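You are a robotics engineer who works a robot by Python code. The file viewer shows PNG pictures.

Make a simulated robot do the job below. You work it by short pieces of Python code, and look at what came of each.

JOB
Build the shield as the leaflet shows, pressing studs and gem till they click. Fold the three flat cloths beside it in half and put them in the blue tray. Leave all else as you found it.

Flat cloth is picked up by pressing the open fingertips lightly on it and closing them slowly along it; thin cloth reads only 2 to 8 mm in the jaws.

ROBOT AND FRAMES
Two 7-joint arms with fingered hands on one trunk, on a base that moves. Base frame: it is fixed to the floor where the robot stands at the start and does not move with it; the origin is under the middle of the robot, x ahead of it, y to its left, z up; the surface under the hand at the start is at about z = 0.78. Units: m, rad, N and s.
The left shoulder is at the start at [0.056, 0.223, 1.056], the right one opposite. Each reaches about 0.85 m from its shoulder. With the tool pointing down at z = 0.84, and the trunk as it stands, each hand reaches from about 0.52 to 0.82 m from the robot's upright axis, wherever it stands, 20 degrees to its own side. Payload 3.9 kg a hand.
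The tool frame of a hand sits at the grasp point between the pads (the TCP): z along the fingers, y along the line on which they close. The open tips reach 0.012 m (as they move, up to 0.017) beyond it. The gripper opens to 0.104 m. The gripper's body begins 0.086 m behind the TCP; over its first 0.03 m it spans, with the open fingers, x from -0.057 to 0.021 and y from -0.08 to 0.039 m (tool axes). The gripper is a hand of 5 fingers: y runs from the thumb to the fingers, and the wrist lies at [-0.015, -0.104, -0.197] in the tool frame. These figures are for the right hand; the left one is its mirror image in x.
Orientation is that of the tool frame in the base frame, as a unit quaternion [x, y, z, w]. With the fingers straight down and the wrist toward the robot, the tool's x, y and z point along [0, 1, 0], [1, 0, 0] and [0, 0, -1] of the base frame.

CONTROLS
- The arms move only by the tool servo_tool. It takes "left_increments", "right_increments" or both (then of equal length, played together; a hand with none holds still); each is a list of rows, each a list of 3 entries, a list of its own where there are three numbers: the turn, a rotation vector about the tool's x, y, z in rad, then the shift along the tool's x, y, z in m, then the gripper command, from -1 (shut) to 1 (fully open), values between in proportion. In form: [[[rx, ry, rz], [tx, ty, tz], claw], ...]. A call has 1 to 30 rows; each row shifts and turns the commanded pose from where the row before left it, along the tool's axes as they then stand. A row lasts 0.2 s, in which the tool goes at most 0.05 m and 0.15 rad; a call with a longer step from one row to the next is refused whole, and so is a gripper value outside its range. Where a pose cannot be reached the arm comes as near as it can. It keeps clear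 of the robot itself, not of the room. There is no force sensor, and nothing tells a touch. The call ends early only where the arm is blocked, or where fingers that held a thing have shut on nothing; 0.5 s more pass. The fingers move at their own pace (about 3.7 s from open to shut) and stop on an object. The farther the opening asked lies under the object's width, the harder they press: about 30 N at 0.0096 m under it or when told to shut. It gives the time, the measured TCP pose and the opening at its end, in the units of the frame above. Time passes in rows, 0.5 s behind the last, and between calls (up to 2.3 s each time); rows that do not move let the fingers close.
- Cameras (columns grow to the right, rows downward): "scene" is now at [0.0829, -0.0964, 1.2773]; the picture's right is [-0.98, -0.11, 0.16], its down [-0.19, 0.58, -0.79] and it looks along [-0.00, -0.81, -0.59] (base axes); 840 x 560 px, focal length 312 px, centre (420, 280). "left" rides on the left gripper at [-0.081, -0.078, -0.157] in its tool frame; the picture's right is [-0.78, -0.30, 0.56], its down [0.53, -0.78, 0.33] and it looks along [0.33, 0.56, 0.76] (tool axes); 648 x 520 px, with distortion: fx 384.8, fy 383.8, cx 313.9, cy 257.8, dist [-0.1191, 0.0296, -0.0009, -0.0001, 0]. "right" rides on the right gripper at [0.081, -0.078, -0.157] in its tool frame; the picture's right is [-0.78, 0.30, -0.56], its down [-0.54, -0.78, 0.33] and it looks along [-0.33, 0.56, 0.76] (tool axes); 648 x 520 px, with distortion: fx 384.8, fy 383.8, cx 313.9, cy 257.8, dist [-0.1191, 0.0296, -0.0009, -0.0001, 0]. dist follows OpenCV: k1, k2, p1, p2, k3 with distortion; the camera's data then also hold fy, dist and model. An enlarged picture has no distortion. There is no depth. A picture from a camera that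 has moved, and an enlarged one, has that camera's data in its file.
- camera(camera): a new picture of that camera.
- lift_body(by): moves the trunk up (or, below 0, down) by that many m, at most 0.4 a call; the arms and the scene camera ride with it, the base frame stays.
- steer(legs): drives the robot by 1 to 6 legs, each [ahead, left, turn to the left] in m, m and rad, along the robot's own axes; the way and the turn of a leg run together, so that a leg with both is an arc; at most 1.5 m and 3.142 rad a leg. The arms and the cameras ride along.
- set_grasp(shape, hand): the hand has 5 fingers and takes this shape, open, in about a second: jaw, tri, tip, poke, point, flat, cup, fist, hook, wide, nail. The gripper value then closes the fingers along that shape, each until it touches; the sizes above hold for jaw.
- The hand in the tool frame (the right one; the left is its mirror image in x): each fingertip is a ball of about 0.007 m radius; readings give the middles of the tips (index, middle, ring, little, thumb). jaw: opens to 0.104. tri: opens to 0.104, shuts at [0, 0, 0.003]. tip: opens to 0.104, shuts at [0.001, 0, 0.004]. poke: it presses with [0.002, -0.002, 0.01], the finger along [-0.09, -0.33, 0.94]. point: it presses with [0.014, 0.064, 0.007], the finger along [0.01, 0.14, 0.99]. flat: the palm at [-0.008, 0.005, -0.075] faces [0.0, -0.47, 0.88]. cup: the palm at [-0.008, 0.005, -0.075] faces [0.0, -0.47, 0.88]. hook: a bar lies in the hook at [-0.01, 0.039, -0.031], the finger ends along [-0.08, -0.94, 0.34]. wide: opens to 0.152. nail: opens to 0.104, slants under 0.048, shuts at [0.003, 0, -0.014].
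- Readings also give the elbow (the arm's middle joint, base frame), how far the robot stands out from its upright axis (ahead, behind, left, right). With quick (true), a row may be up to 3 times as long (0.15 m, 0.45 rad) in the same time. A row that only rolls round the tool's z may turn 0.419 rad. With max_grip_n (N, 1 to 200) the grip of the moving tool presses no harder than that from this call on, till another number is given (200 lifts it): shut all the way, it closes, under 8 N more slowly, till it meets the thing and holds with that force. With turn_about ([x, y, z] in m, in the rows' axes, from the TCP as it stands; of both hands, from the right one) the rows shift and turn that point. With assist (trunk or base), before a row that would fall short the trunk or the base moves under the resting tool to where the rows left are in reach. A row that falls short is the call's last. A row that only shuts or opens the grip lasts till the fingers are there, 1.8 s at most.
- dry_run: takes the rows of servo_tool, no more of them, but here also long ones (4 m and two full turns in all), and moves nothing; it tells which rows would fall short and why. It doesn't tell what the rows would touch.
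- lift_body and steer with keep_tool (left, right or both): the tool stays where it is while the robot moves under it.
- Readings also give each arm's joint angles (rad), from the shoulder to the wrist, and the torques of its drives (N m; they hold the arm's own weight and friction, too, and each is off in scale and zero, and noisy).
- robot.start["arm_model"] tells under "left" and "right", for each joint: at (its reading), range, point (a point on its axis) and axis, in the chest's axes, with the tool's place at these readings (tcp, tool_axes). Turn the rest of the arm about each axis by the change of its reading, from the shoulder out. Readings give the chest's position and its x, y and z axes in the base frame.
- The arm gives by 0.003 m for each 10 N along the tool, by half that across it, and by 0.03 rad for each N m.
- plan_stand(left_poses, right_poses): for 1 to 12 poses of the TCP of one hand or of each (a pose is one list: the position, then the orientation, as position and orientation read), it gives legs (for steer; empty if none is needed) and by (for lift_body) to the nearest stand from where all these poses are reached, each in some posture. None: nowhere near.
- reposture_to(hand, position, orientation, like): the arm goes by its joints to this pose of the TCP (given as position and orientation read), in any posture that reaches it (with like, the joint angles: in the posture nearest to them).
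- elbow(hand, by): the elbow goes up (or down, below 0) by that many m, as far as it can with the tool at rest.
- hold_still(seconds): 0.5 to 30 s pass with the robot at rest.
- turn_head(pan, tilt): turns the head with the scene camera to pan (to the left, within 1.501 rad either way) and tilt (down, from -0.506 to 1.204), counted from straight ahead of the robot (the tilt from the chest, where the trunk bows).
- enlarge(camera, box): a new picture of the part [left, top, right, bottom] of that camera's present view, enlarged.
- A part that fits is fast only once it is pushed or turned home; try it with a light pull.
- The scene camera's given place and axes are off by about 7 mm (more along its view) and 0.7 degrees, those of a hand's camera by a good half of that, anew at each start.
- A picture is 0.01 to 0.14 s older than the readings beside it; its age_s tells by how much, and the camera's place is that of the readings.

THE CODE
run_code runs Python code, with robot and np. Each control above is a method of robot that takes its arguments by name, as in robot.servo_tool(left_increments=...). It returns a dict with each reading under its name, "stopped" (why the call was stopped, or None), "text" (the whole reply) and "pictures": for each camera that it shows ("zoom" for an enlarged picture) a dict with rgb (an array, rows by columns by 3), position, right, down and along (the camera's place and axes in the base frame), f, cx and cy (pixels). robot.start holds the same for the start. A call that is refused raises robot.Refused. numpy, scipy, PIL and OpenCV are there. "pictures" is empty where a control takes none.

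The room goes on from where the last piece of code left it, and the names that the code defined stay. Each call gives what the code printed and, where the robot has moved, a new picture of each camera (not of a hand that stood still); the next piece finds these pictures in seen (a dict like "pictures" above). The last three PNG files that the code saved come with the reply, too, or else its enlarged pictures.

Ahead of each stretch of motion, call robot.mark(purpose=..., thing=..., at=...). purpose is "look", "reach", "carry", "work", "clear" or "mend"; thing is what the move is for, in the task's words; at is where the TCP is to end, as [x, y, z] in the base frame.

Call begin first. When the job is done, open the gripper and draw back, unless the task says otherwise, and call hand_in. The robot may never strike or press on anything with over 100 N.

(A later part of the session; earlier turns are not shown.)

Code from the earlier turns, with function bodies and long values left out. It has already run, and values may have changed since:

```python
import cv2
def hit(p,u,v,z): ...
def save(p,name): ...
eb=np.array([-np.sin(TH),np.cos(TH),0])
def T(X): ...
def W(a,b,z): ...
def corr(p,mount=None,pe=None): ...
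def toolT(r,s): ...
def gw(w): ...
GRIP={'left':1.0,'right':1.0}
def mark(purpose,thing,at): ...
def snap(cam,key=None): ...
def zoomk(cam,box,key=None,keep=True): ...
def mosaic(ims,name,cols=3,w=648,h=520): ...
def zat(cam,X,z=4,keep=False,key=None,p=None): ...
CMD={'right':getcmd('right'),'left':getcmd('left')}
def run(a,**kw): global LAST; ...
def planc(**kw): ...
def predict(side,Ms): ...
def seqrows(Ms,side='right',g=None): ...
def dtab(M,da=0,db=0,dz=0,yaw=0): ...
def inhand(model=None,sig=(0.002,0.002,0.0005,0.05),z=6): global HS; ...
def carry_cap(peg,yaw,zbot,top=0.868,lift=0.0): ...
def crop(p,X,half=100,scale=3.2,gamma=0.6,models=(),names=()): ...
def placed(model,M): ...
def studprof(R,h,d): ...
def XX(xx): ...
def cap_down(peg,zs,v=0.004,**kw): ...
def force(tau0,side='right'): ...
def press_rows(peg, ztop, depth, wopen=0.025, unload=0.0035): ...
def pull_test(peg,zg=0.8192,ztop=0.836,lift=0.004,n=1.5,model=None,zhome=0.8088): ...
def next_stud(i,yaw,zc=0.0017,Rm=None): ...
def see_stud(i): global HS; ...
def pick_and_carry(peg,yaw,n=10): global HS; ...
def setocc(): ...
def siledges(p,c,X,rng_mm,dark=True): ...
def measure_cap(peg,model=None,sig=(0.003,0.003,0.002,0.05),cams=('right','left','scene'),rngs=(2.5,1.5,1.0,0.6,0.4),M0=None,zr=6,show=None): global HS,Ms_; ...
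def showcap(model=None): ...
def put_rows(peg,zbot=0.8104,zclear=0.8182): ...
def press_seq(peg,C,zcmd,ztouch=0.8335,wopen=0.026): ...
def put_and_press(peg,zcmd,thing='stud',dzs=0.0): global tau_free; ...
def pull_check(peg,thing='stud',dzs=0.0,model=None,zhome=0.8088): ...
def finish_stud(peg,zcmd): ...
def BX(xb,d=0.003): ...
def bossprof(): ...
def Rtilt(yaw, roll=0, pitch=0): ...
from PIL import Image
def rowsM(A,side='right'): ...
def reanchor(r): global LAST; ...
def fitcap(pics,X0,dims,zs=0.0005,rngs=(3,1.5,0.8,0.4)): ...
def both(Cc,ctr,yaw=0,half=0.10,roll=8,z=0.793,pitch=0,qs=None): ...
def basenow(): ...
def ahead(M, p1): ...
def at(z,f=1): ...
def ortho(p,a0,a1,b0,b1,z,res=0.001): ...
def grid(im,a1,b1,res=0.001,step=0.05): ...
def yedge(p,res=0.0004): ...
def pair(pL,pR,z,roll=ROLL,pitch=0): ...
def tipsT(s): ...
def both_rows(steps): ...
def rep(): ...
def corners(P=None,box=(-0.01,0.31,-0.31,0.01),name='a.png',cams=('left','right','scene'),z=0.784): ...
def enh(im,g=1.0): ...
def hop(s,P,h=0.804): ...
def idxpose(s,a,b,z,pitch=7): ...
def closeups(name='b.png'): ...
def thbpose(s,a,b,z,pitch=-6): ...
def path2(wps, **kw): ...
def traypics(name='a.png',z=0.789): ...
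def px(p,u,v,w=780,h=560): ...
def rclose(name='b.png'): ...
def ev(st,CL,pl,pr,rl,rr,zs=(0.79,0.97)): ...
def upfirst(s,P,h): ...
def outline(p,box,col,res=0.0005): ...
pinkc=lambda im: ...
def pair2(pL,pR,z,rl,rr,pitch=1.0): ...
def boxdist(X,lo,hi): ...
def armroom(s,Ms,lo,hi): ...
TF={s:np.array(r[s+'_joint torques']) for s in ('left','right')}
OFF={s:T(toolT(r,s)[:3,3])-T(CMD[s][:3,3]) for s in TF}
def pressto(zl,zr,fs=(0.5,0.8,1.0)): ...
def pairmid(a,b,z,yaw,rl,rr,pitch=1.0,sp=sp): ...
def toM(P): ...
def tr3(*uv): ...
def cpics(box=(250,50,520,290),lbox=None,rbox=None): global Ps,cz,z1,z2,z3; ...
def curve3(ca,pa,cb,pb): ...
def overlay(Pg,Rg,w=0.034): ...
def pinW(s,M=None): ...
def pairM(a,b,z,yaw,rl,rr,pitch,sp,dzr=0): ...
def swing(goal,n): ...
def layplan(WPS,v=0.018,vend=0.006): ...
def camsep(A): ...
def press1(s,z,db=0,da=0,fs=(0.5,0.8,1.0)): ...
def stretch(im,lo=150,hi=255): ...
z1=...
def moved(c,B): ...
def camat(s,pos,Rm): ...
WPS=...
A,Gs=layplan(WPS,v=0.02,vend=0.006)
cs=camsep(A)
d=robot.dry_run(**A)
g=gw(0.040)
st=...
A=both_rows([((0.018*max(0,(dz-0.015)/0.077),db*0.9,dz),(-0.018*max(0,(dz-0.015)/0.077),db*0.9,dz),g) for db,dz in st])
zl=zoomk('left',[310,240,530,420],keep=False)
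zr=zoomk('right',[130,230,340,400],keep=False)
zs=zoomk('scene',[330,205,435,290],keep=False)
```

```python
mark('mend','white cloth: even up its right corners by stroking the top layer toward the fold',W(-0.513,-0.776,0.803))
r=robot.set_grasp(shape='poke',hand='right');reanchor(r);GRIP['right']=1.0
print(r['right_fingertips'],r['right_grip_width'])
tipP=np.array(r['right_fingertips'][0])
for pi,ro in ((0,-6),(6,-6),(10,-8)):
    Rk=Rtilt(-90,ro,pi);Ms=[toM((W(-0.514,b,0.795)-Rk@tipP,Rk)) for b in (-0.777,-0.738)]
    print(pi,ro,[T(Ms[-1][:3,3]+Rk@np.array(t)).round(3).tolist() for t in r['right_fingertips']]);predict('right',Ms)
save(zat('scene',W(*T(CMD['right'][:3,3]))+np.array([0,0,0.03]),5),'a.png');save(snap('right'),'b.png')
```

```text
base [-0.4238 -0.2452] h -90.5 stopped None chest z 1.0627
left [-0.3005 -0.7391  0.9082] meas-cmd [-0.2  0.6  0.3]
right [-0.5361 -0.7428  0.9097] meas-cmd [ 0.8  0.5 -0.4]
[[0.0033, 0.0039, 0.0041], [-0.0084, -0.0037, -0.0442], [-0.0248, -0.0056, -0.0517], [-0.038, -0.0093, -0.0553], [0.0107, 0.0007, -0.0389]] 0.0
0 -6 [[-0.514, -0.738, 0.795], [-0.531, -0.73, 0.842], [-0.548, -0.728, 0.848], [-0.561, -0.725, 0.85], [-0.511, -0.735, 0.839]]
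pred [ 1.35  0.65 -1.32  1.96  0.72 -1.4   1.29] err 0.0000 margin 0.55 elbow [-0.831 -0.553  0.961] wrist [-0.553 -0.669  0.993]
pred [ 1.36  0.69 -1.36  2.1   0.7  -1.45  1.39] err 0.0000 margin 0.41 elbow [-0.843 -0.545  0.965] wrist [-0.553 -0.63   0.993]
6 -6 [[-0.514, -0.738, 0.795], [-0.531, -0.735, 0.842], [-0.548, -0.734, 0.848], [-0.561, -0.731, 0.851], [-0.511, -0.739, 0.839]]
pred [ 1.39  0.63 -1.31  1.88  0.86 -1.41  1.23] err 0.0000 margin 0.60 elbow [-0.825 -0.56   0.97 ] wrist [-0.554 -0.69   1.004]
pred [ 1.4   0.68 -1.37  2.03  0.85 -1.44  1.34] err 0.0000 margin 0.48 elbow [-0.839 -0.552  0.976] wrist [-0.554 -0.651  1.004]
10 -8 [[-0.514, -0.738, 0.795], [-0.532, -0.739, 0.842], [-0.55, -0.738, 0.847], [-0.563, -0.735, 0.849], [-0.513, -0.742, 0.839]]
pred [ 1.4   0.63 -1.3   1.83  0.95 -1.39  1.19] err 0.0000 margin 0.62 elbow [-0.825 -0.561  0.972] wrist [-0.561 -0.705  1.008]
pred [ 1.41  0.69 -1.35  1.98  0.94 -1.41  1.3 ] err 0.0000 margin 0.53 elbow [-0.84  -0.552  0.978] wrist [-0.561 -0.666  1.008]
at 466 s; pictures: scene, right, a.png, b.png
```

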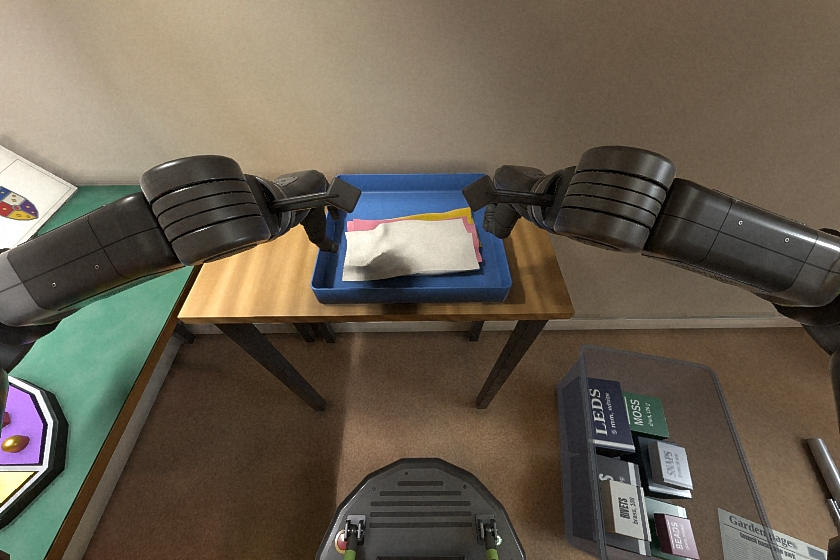

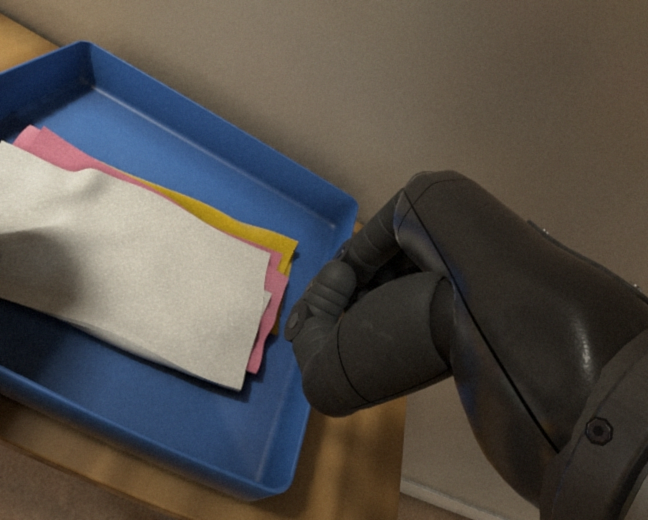

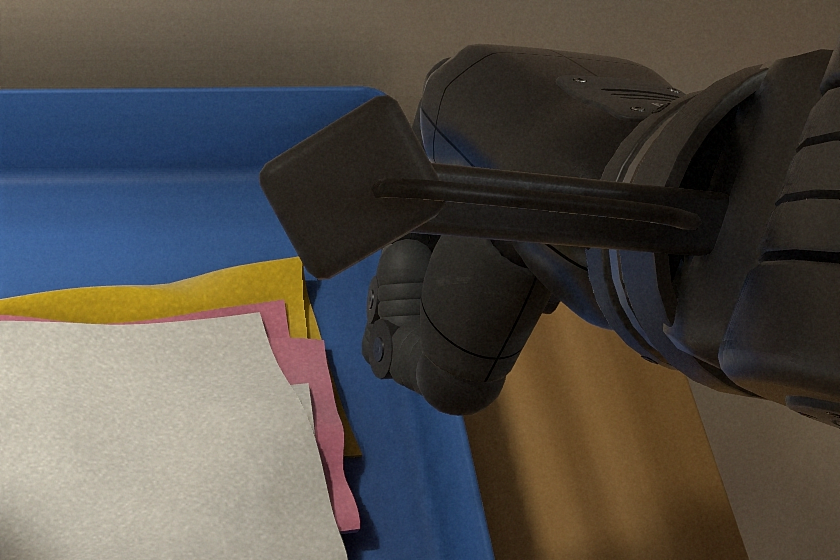

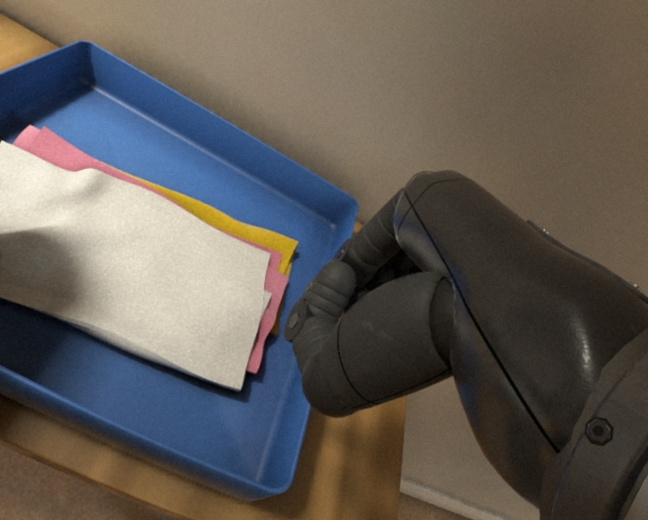

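```python
Rk=Rtilt(-90,-6,10)
Hk=(W(-0.513,-0.777,0.815)-Rk@tipP,Rk)
A=planc(right=[(Hk[0]+np.array([0,0,0.025]),Rk),Hk],v=0.028,blend=0.015,vend=0.005)
cs=camsep(A);print(len(cs),cs.min());d=robot.dry_run(**A);print(d['text'][:30])
if cs.min()>0.02 and d['text'].startswith('every'):
    r=run(A)
    TF['right']=np.array(r['right_joint torques']);OFF['right']=toolT(r,'right')[:3,3]-CMD['right'][:3,3]
    print(tipsT('right')[0],r['right_fingertips'][0])
    press1('right',CMD['right'][2,3]+0.7955-tipsT('right')[0][2],fs=(0.4,0.72,0.92,1.0))
    save(zoomk('left',[470,100,648,300],keep=False),'a.png')
```

```text
8 0.068
every row is in reach
right fi
t 468.4 stopped None
right T [-0.5155 -0.7739  0.8192] yaw -89.30 z [0.1009 0.175 ] w 0.0 q [1.41, 0.59, -1.243, 1.831, 0.955, -1.494, 1.168] tau [16.36, 1.29, 5.87, 1.41, -0.61, 0.37, 0.02] elb [-0.8175 -0.5674  0.974 ]
  meas-cmd mm [ 1.2  -0.04 -0.15] [0.12 0.11 0.19]
[-0.5135 -0.7732  0.816 ] [0.0017, -0.0001, 0.0035]
t 469.6 stopped None
right T [-0.516  -0.7738  0.7994] yaw -89.29 z [0.1032 0.1733] w 0.0 q [1.374, 0.593, -1.258, 1.826, 0.916, -1.461, 1.169] tau [15.89, 1.03, 5.63, 1.15, -0.47, 0.25, -0.02] elb [-0.8175 -0.5643  0.964 ]
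  meas-cmd mm [0.76 0.01 0.51] [-0.01  0.02  0.18]
right F [ 0.3 -0.6 -1.2] deflection 0.7 dtau [-0.47 -0.26 -0.24 -0.26  0.14 -0.12 -0.04] [0.0017, -0.0001, 0.0035] [0.0057, -0.0035, -0.0407] [[-0.5139, -0.7731, 0.7962], [-0.5146, -0.7775, 0.8405]]
at 470 s; pictures: scene, right, a.png
```

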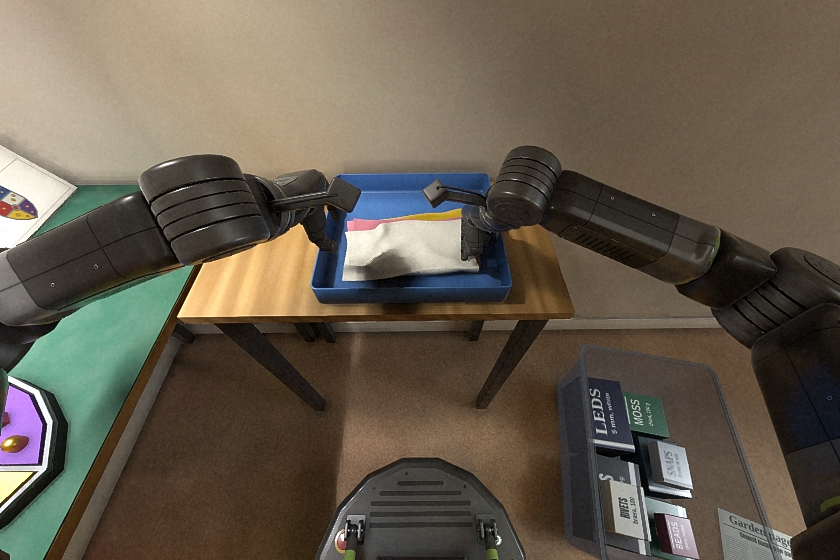

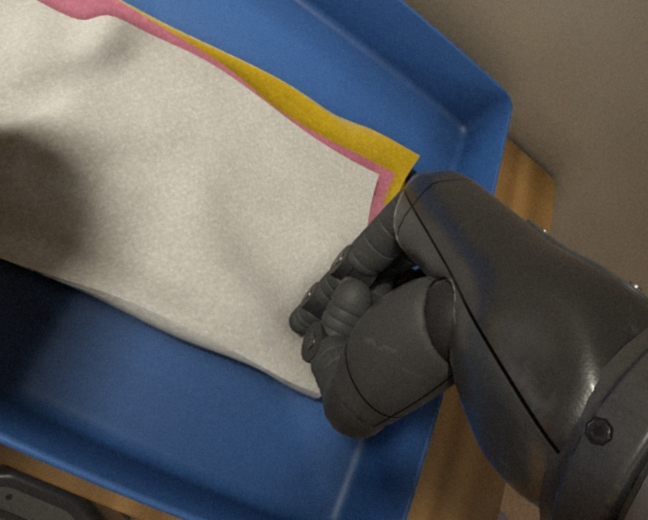

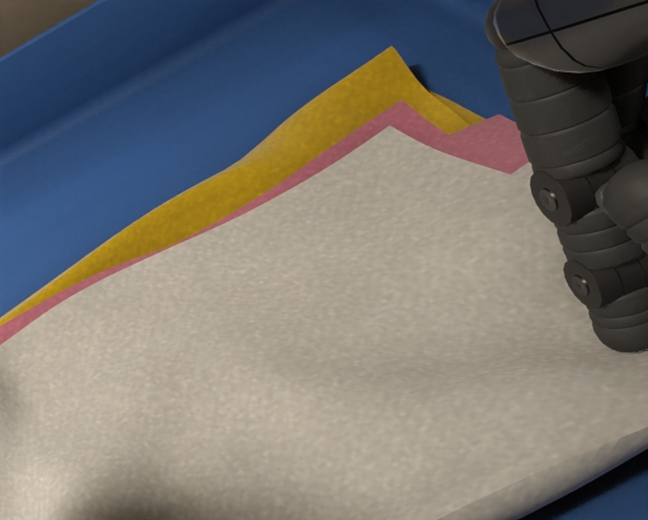

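```python
before=zoomk('left',[470,100,648,300],keep=False)
A=seqrows([dtab(CMD['right'],-0.002*f,0.020*f,-0.0012*min(1,f*1.5)) for f in (0.12,0.32,0.55,0.78,0.94,1.0)],'right')
r=run(A);print(force(TF['right'],'right').round(1),tipsT('right')[0])
after=zoomk('left',[470,100,648,300],keep=False)
mosaic([before['rgb'],after['rgb']],'a.png',2);save(zoomk('scene',[325,195,505,315],keep=False),'b.png')
```

```text
t 471.1 stopped None
right T [-0.5182 -0.7543  0.7981] yaw -89.31 z [0.1012 0.173 ] w 0.0 q [1.354, 0.623, -1.257, 1.906, 0.904, -1.484, 1.211] tau [14.95, 1.85, 5.5, 1.59, -0.3, 0.05, -0.03] elb [-0.8262 -0.5578  0.961 ]
  meas-cmd mm [ 0.49 -0.42  0.41] [0.01 0.13 0.19]
[-0.5  2.2 -1.1] [-0.515  -0.7546  0.7948]
at 471 s; pictures: scene, right, a.png, b.png
```

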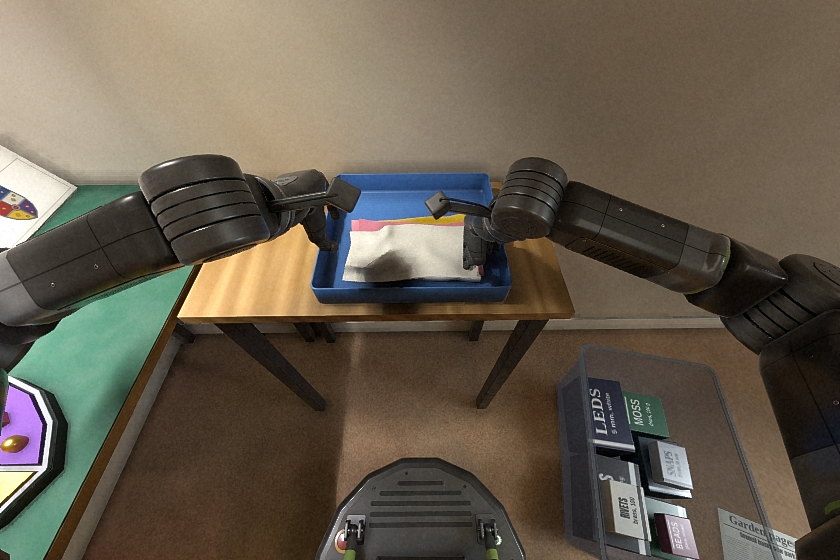

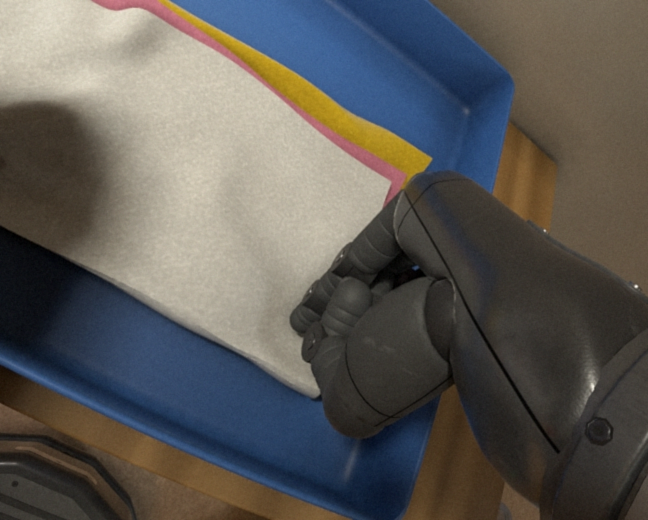

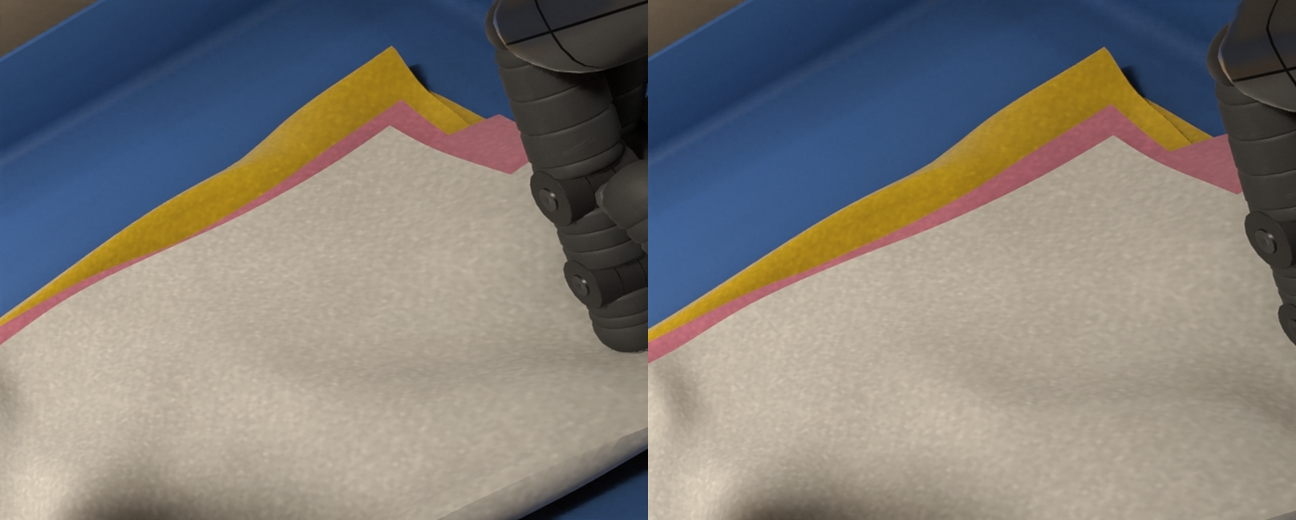

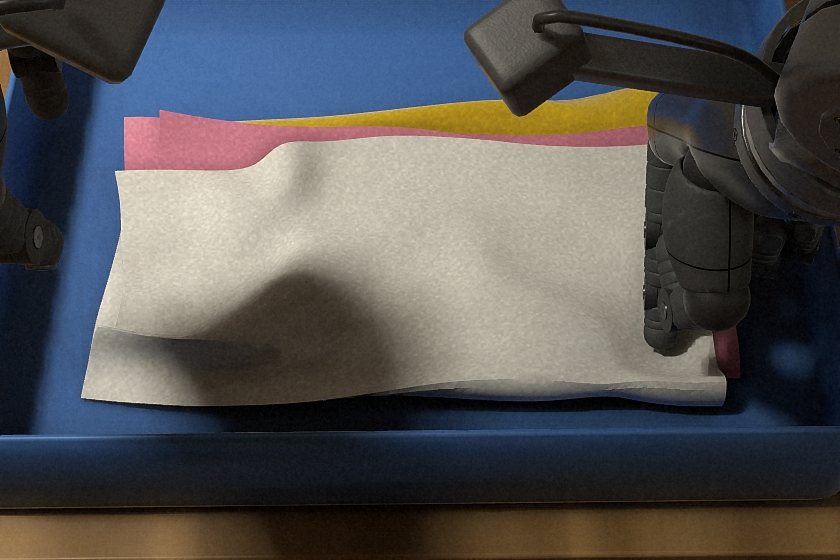

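```python
A=seqrows([dtab(CMD['right'],0.002*f,-0.036*f,0.0) for f in (0.08,0.22,0.38,0.54,0.70,0.85,0.96,1.0)],'right')
r=run(A);print(force(TF['right'],'right').round(1),tipsT('right')[0])
after2=zoomk('left',[470,100,648,300],keep=False)
mosaic([before['rgb'],after2['rgb']],'a.png',2);save(zoomk('scene',[325,185,505,305],keep=False),'b.png')
```

```text
t 473.8 stopped None
right T [-0.5161 -0.7898  0.7977] yaw -89.29 z [0.1032 0.1733] w 0.0 q [1.372, 0.571, -1.246, 1.759, 0.915, -1.442, 1.127] tau [15.37, 1.82, 5.1, 1.35, -0.36, 0.15, -0.03] elb [-0.8112 -0.5673  0.962 ]
  meas-cmd mm [0.67 0.07 0.01] [-0.01  0.02  0.18]
[-0.5  1.5 -1.4] [-0.5133 -0.7887  0.7948]
at 474 s; pictures: scene, right, a.png, b.png
```

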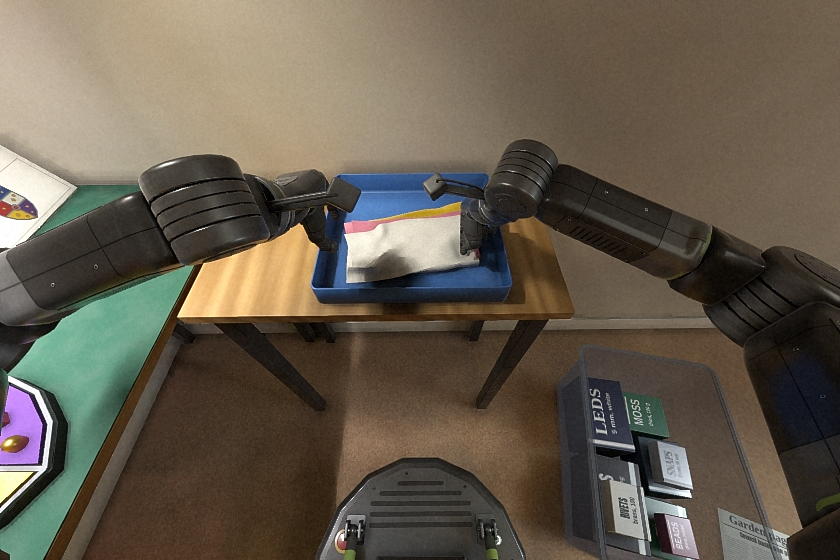

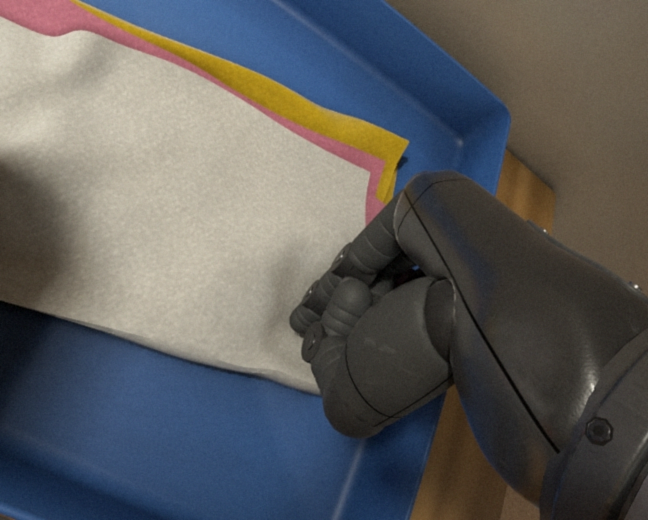

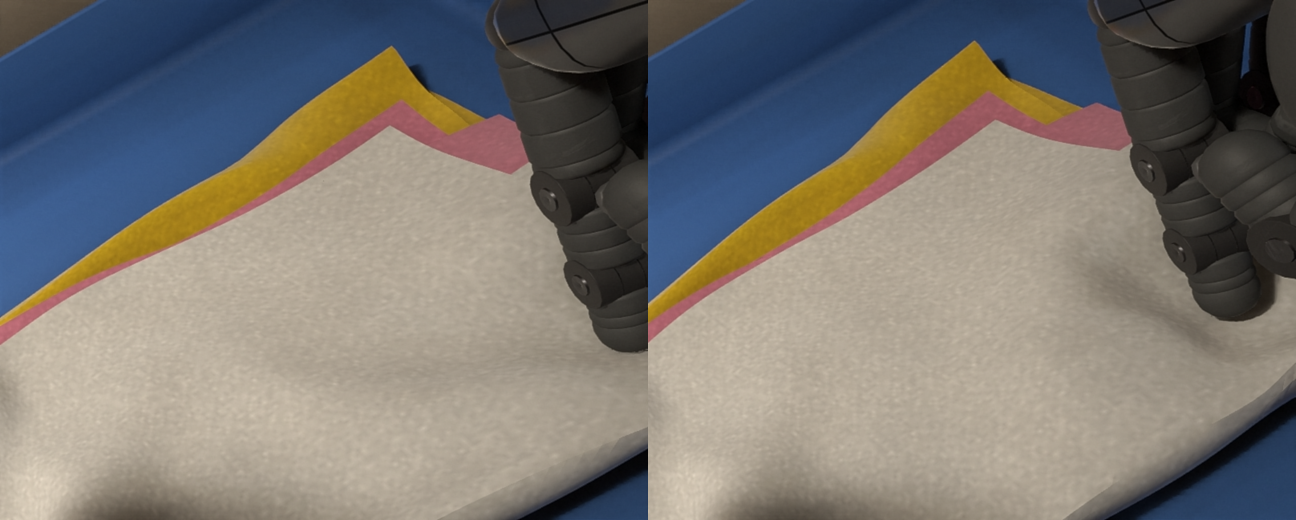

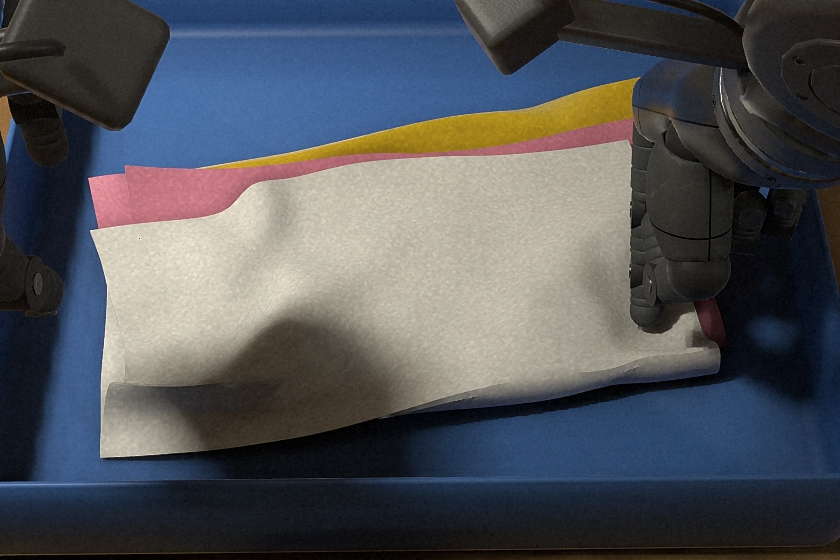

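```python
st=[(0,0,0.003)]+[(-0.003*f,0.028*f,0.003) for f in (0.08,0.24,0.42,0.60,0.78,0.93,1.0)]
A=seqrows([dtab(CMD['right'],*x) for x in st],'right')
r=run(A);print(force(TF['right'],'right').round(1),tipsT('right')[0])
after3=zoomk('left',[470,100,648,300],keep=False)
mosaic([after2['rgb'],after3['rgb']],'a.png',2);save(zoomk('scene',[325,185,505,305],keep=False),'b.png')
```

```text
t 475.8 stopped None
right T [-0.5194 -0.762   0.7996] yaw -89.29 z [0.1032 0.1733] w 0.0 q [1.365, 0.618, -1.258, 1.876, 0.913, -1.471, 1.194] tau [15.98, 1.84, 6.07, 1.6, -0.41, 0.21, 0.02] elb [-0.8246 -0.5593  0.963 ]
  meas-cmd mm [ 0.31 -0.16 -1.09] [-0.01  0.02  0.18]
[-0.6  1.8  0.6] [-0.5174 -0.7632  0.7965]
at 476 s; pictures: scene, right, a.png, b.png
```

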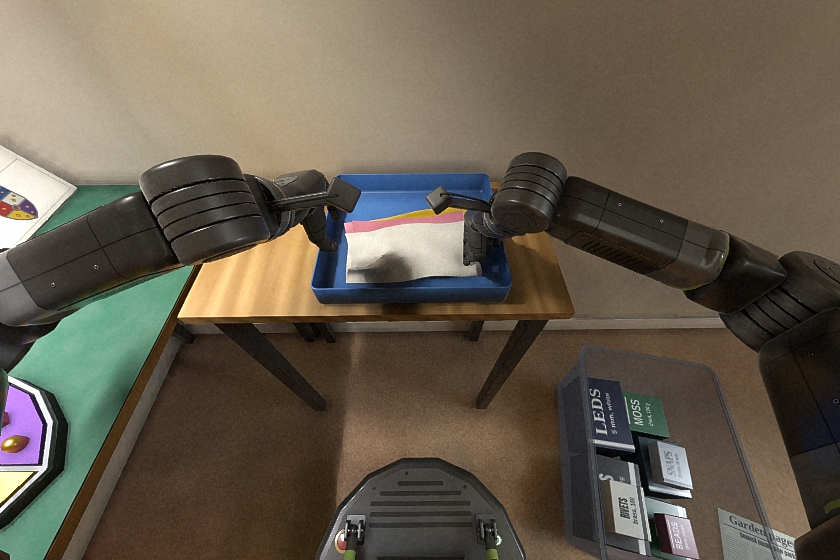

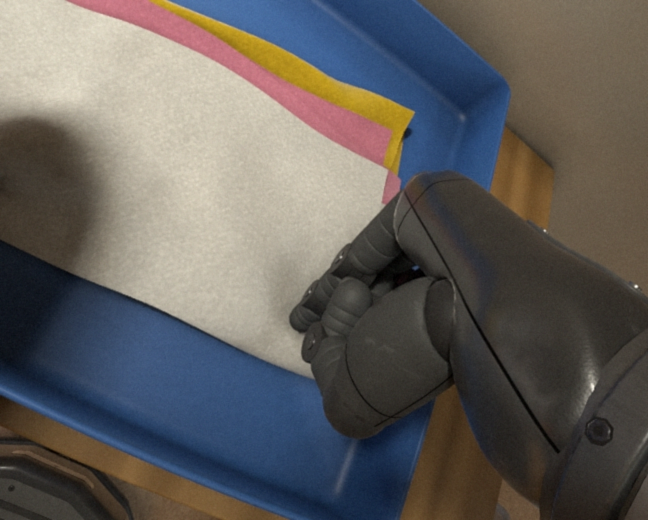

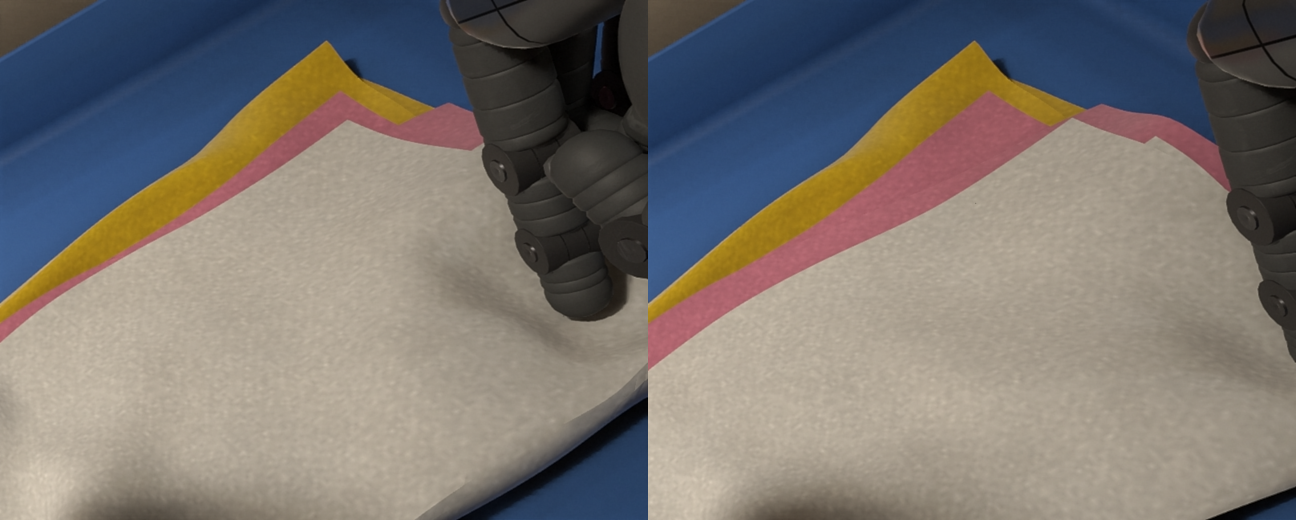

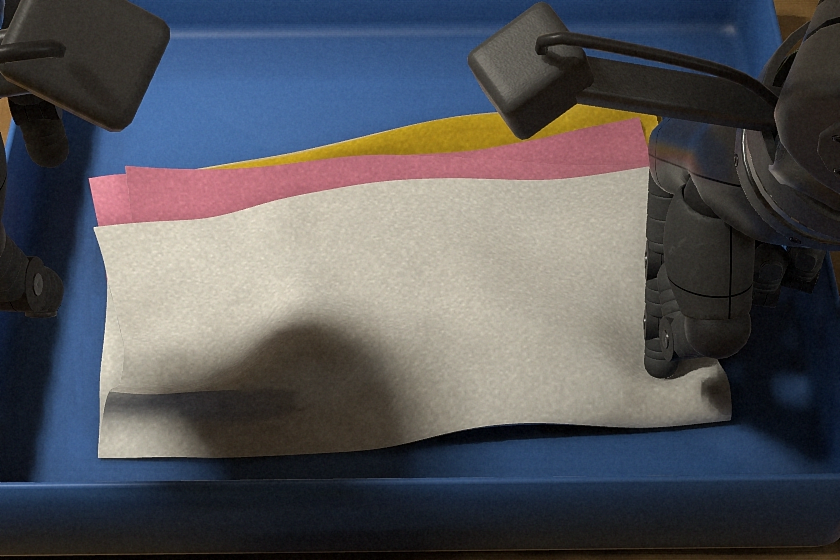

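```python
c3=corr(after3);print('TR',T(hit(c3,425,117,0.798)),'BR',T(hit(c3,507,137,0.801)))
st=[(-0.002*f,0.017*f,-0.0005*f) for f in (0.12,0.36,0.62,0.86,1.0)]
A=seqrows([dtab(CMD['right'],*x) for x in st],'right')
r=run(A);print(force(TF['right'],'right').round(1),tipsT('right')[0])
after4=zoomk('left',[470,100,648,300],keep=False)
mosaic([after3['rgb'],after4['rgb']],'a.png',2);save(zoomk('scene',[325,185,505,305],keep=False),'b.png')
```

```text
TR [-0.5286 -0.8724  0.798 ] BR [-0.5357 -0.8463  0.801 ]
t 477.1 stopped None
right T [-0.5214 -0.7449  0.7996] yaw -89.29 z [0.1032 0.1733] w 0.0 q [1.351, 0.644, -1.257, 1.946, 0.906, -1.494, 1.23] tau [15.22, 1.75, 6.25, 1.34, -0.45, 0.26, 0.03] elb [-0.831  -0.5531  0.961 ]
  meas-cmd mm [ 0.38 -0.02 -0.59] [-0.01  0.02  0.18]
[-0.4  0.8 -0.8] [-0.5193 -0.746   0.7965]
at 477 s; pictures: scene, right, a.png, b.png
```

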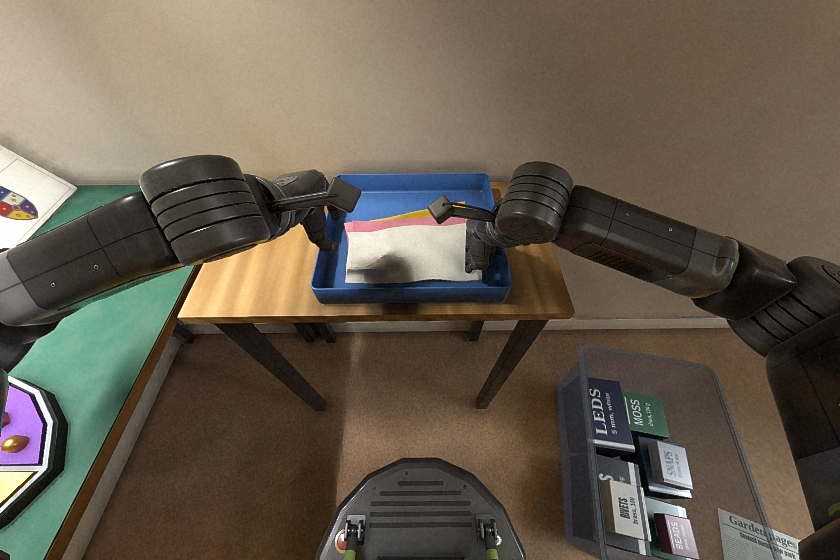

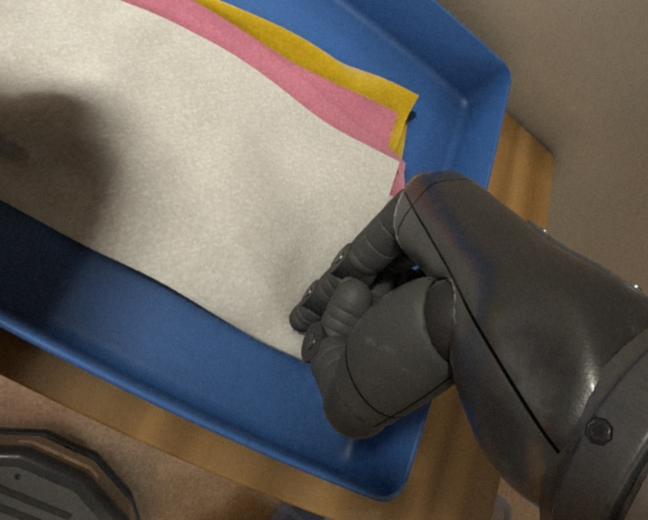

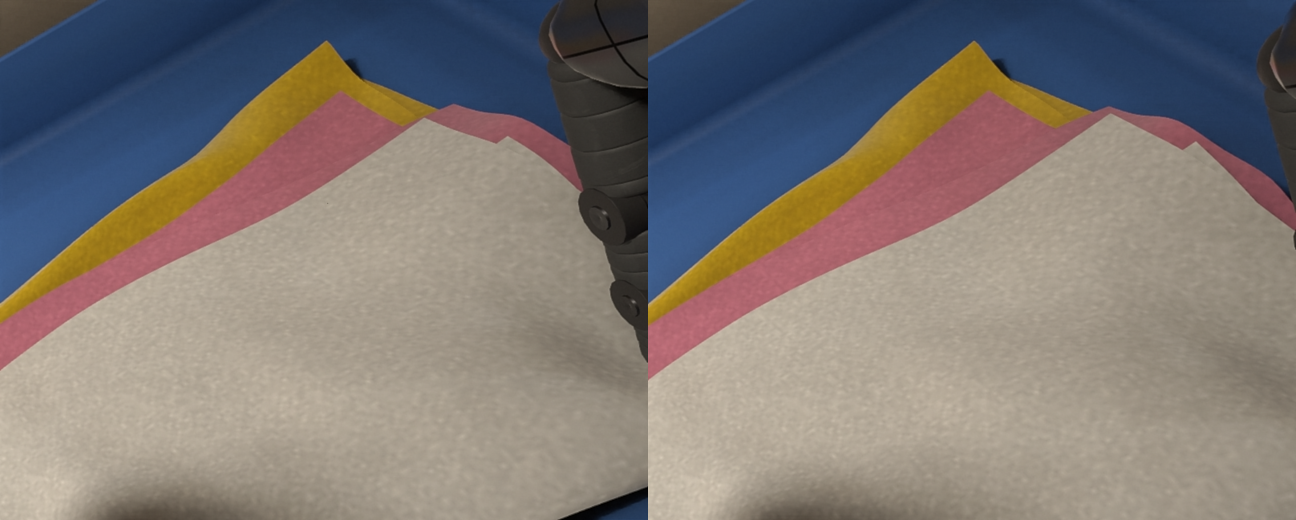

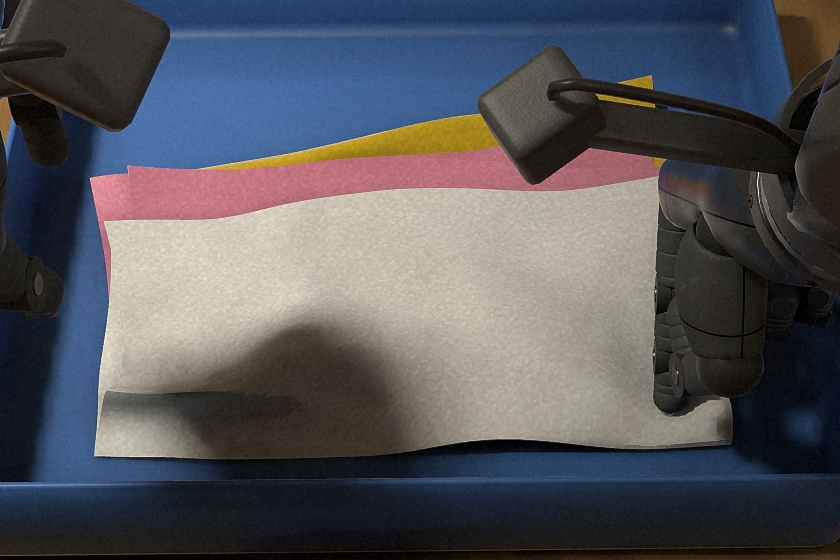

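```python
mark('clear','white cloth: lift the finger off',W(-0.54,-0.75,0.91))
C=CMD['right']
A=planc(right=[(C[:3,3]+np.array([0,0,0.05])-0.004*eb,C[:3,:3]),(W(-0.545,-0.750,0.915),Rtilt(-90,-8,-4))],v=0.03,blend=0.02,vend=0.008)
r=run(A)
cpics((315,175,515,308))
zl=zoomk('left',[310,240,530,420],keep=False);zr=zoomk('right',[130,220,350,400],keep=False)
mosaic([enh(zl['rgb'],0.7),enh(zr['rgb'],0.7)],'b.png',2)
```

```text
t 478.7 stopped None
right T [-0.5452 -0.7497  0.9139] yaw -90.43 z [ 0.1416 -0.0709] w 0.0 q [1.485, 0.754, -1.131, 2.138, 0.902, -1.559, 1.274] tau [14.79, 0.98, 5.83, -0.3, -0.71, 0.42, -0.04] elb [-0.8613 -0.5426  1.005 ]
  meas-cmd mm [-0.22  0.3  -1.1 ] [-0.11 -0.13 -0.14]
at 479 s; pictures: scene, right, a.png, b.png
```

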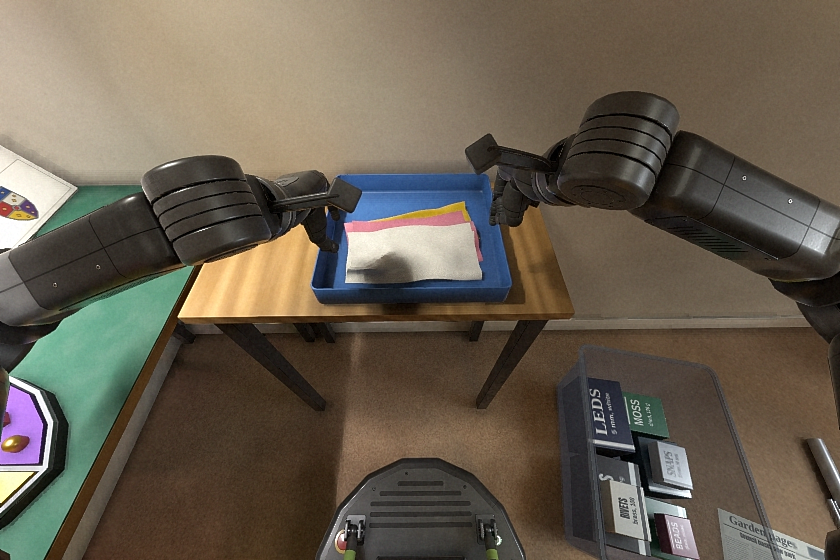

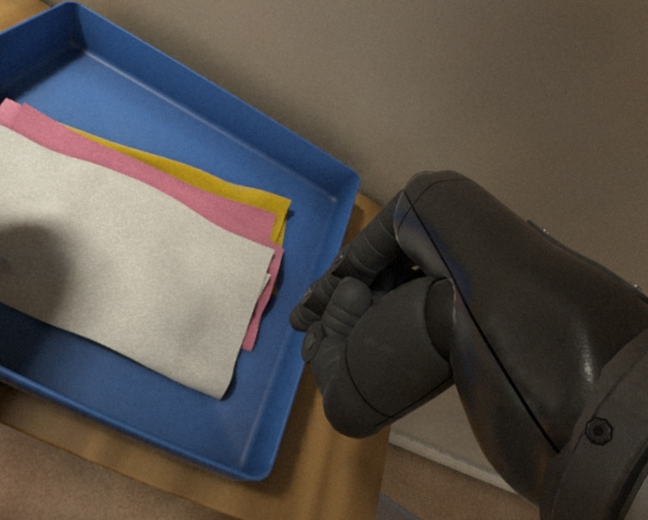

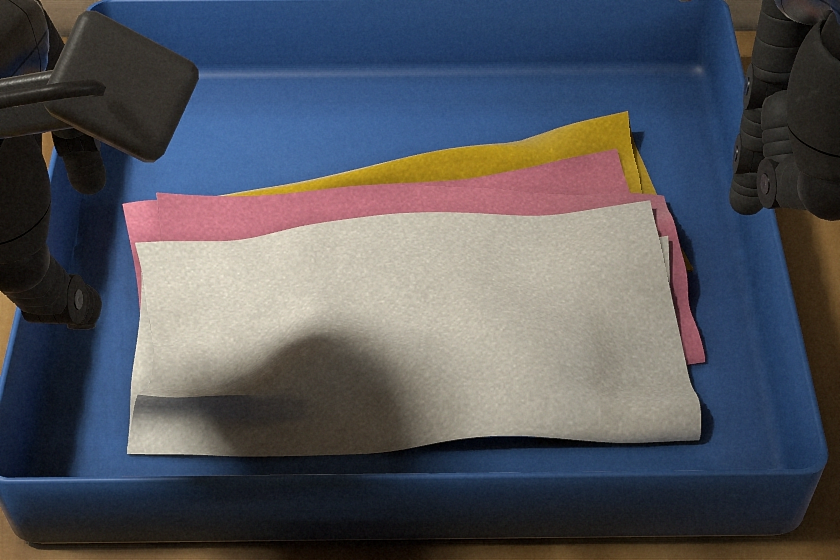

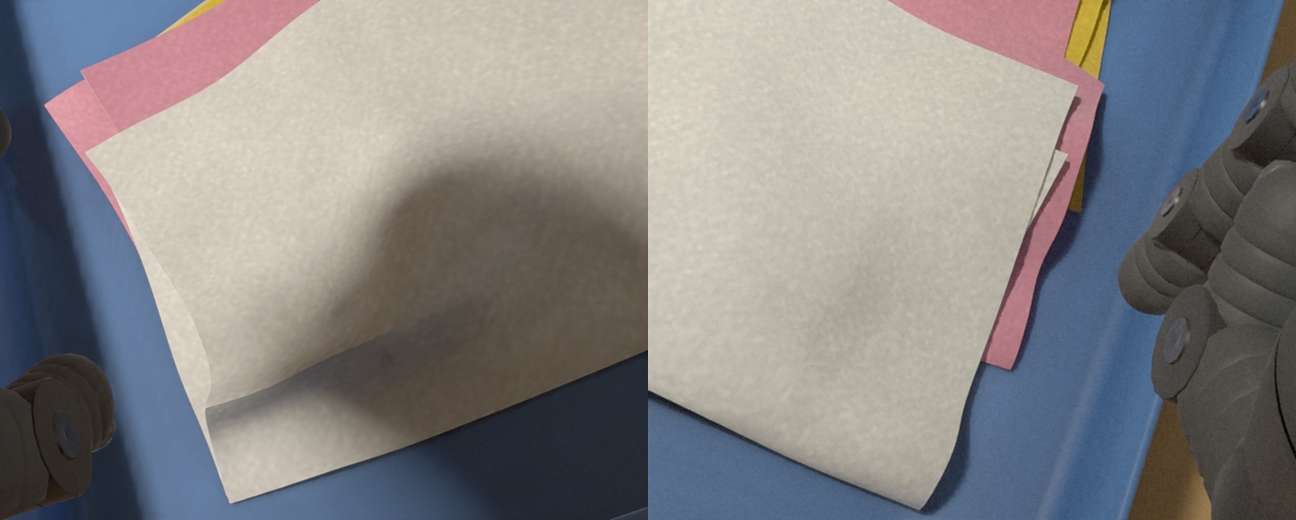

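```python
cz=[corr(z1),corr(zl),corr(zr)]
for n,uv in dict(TL=((136,242),(85,152),None),TR=((650,201),None,(430,86)),BR=((668,236),None,(419,153)),FL=((128,454),(230,503),None),FR=((699,440),None,(272,511)),wave=((136,395),(205,408),None),pTL=((157,192),(81,70),None),pBL=((123,203),(44,104),None),pTR=((664,196),None,(455,84)),pFR=((705,362),None,(363,370))).items():
    print(n,*tr3(*uv))
print('pBR',T(hit(cz[0],617,149,0.794)))
zs=zoomk('scene',[335,215,435,290],keep=False);zl2=zoomk('left',[325,275,425,415],keep=False)
save({'rgb':stretch(zs['rgb'],30,190)},'a.png');save({'rgb':stretch(zl2['rgb'],30,190)},'b.png')
```

```text
TL [-0.29   -0.832   0.8098] [[0.1, 0.0], [-0.2, 0.1]]
TR [-0.5338 -0.8671  0.7972] [[0.4, 0.1], [-0.5, -0.5]]
BR [-0.5383 -0.8385  0.8025] [[0.1, 0.0], [-0.1, -0.1]]
FL [-0.2948 -0.727   0.7889] [[0.0, 0.0], [-0.1, 0.0]]
FR [-0.5413 -0.7297  0.7893] [[1.3, 0.0], [-1.8, -1.1]]
wave [-0.3009 -0.7427  0.81  ] [[1.2, 0.0], [-1.8, 0.8]]
pTL [-0.2991 -0.8544  0.8196] [[0.3, -0.0], [-0.3, 0.2]]
pBL [-0.2805 -0.8591  0.8082] [[0.4, 0.1], [-0.5, 0.1]]
pTR [-0.543  -0.8795  0.7885] [[-0.1, -0.0], [0.1, 0.1]]
pFR [-0.5503 -0.7747  0.7869] [[1.0, 0.0], [-1.4, -0.8]]
pBR [-0.5217 -0.9079  0.794 ]
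at 479 s; pictures: a.png, b.png
```

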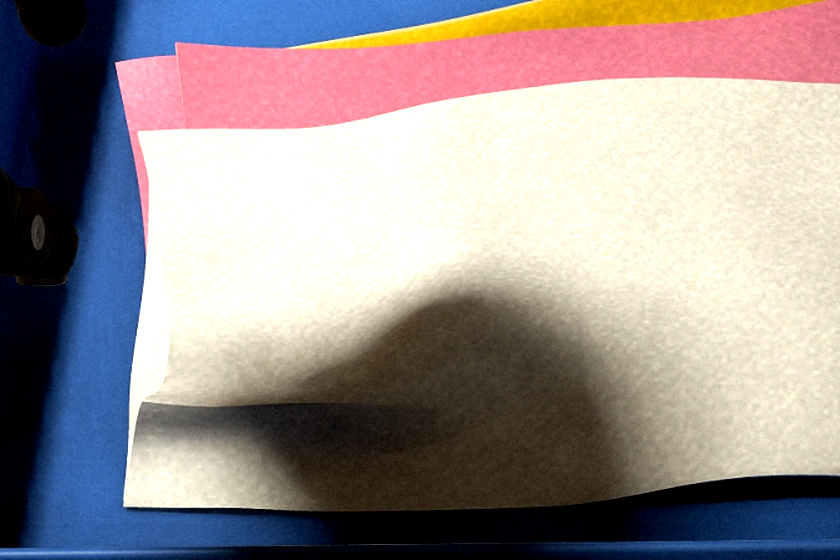

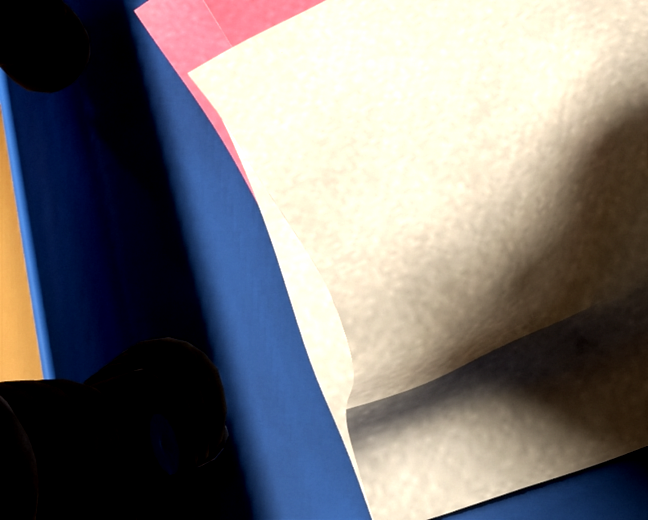

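```python
z1=zoomk('scene',[410,192,495,249],keep=False);z2=zoomk('left',[470,100,648,243],keep=False);z3=zoomk('right',[150,160,310,288],keep=False)
cz=[corr(z) for z in (z1,z2,z3)]
for z,n in zip((z1,z2,z3),('a.png','b.png','c.png')): Image.fromarray(stretch(cv2.GaussianBlur(z['rgb'],(0,0),1.0),30,200)).save(n)
```

```text
at 479 s; pictures: a.png, b.png, c.png
```

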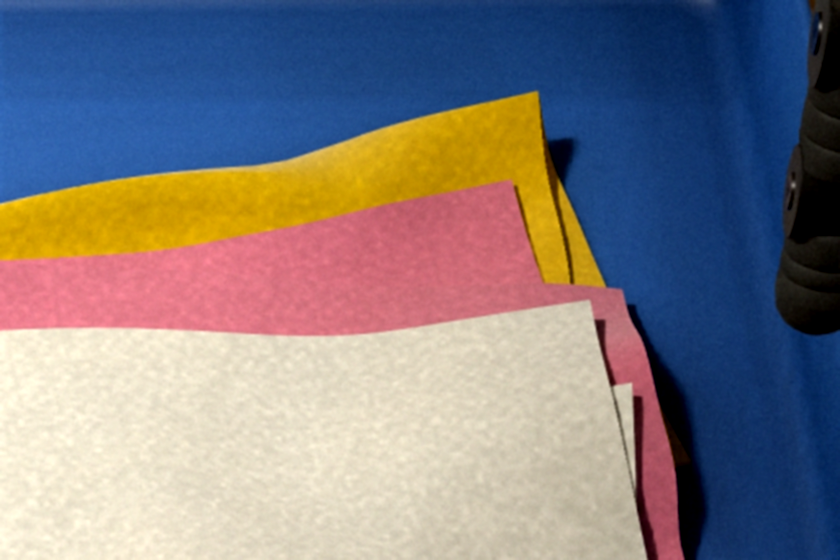

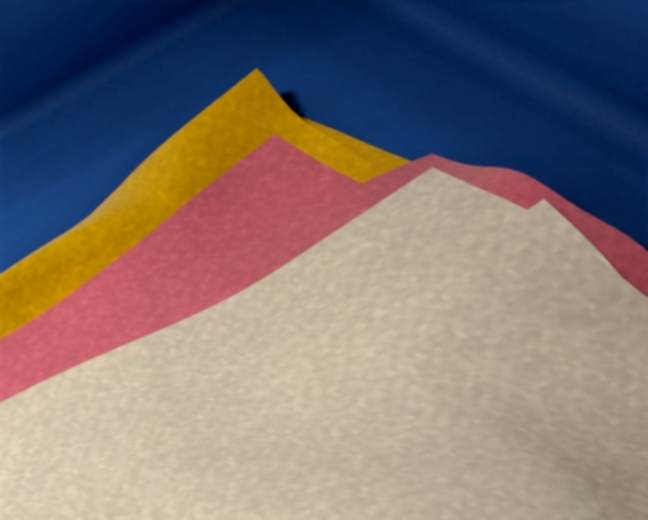

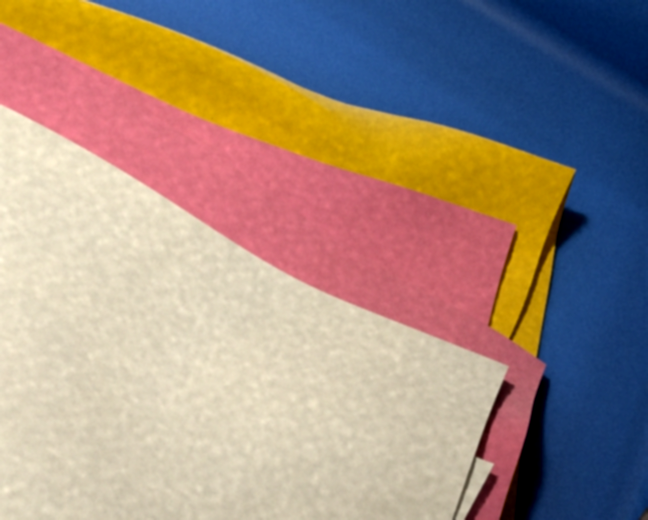

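```python
Q={}
for n,uv in dict(pBR=((513,180),(277,135),(515,225)),pTR=((622,289),(433,154),(545,364)),notch=((541,282),(364,182),(490,324)),wTR=((590,300),(432,168),(507,366)),wBR=((632,383),(544,199),(494,463)),yF=((538,91),(257,68),(576,170))).items():
    Q[n],e=tr3(*uv);print(n,Q[n],e)
print('pink',np.linalg.norm(Q['pBR']-Q['pTR']),'white',np.linalg.norm(Q['wBR']-Q['wTR']))
im=[]
for z in (z1,z3):
    g=z['rgb'].astype(float);g=g[...,0]+g[...,1]+g[...,2];g=cv2.GaussianBlur(g,(0,0),3);hp=g-cv2.GaussianBlur(g,(0,0),12);im.append(np.repeat(np.clip(128+hp*12,0,255).astype(np.uint8)[...,None],3,2))
mosaic(im,'a.png',2,760,540)
```

```text
pBR [-0.5219 -0.9074  0.7943] [[0.6, 0.5], [-2.3, -2.3], [-1.4, 2.9]]
pTR [-0.5425 -0.8763  0.7918] [[1.4, 0.4], [-2.2, -2.0], [-1.8, 2.1]]
notch [-0.526  -0.878   0.7925] [[4.4, 0.1], [-3.0, -2.0], [-3.9, 1.6]]
wTR [-0.5329 -0.8633  0.8014] [[0.9, 0.5], [-1.8, -1.7], [-1.3, 1.7]]
wBR [-0.5379 -0.8355  0.8057] [[1.9, -0.1], [-2.6, -1.8], [-2.2, 2.2]]
yF [-0.5286 -0.9266  0.8025] [[2.1, 0.0], [-1.7, -1.3], [-2.0, 1.3]]
pink 0.03738743104306579 white 0.02857148928564971
at 479 s; pictures: a.png
```

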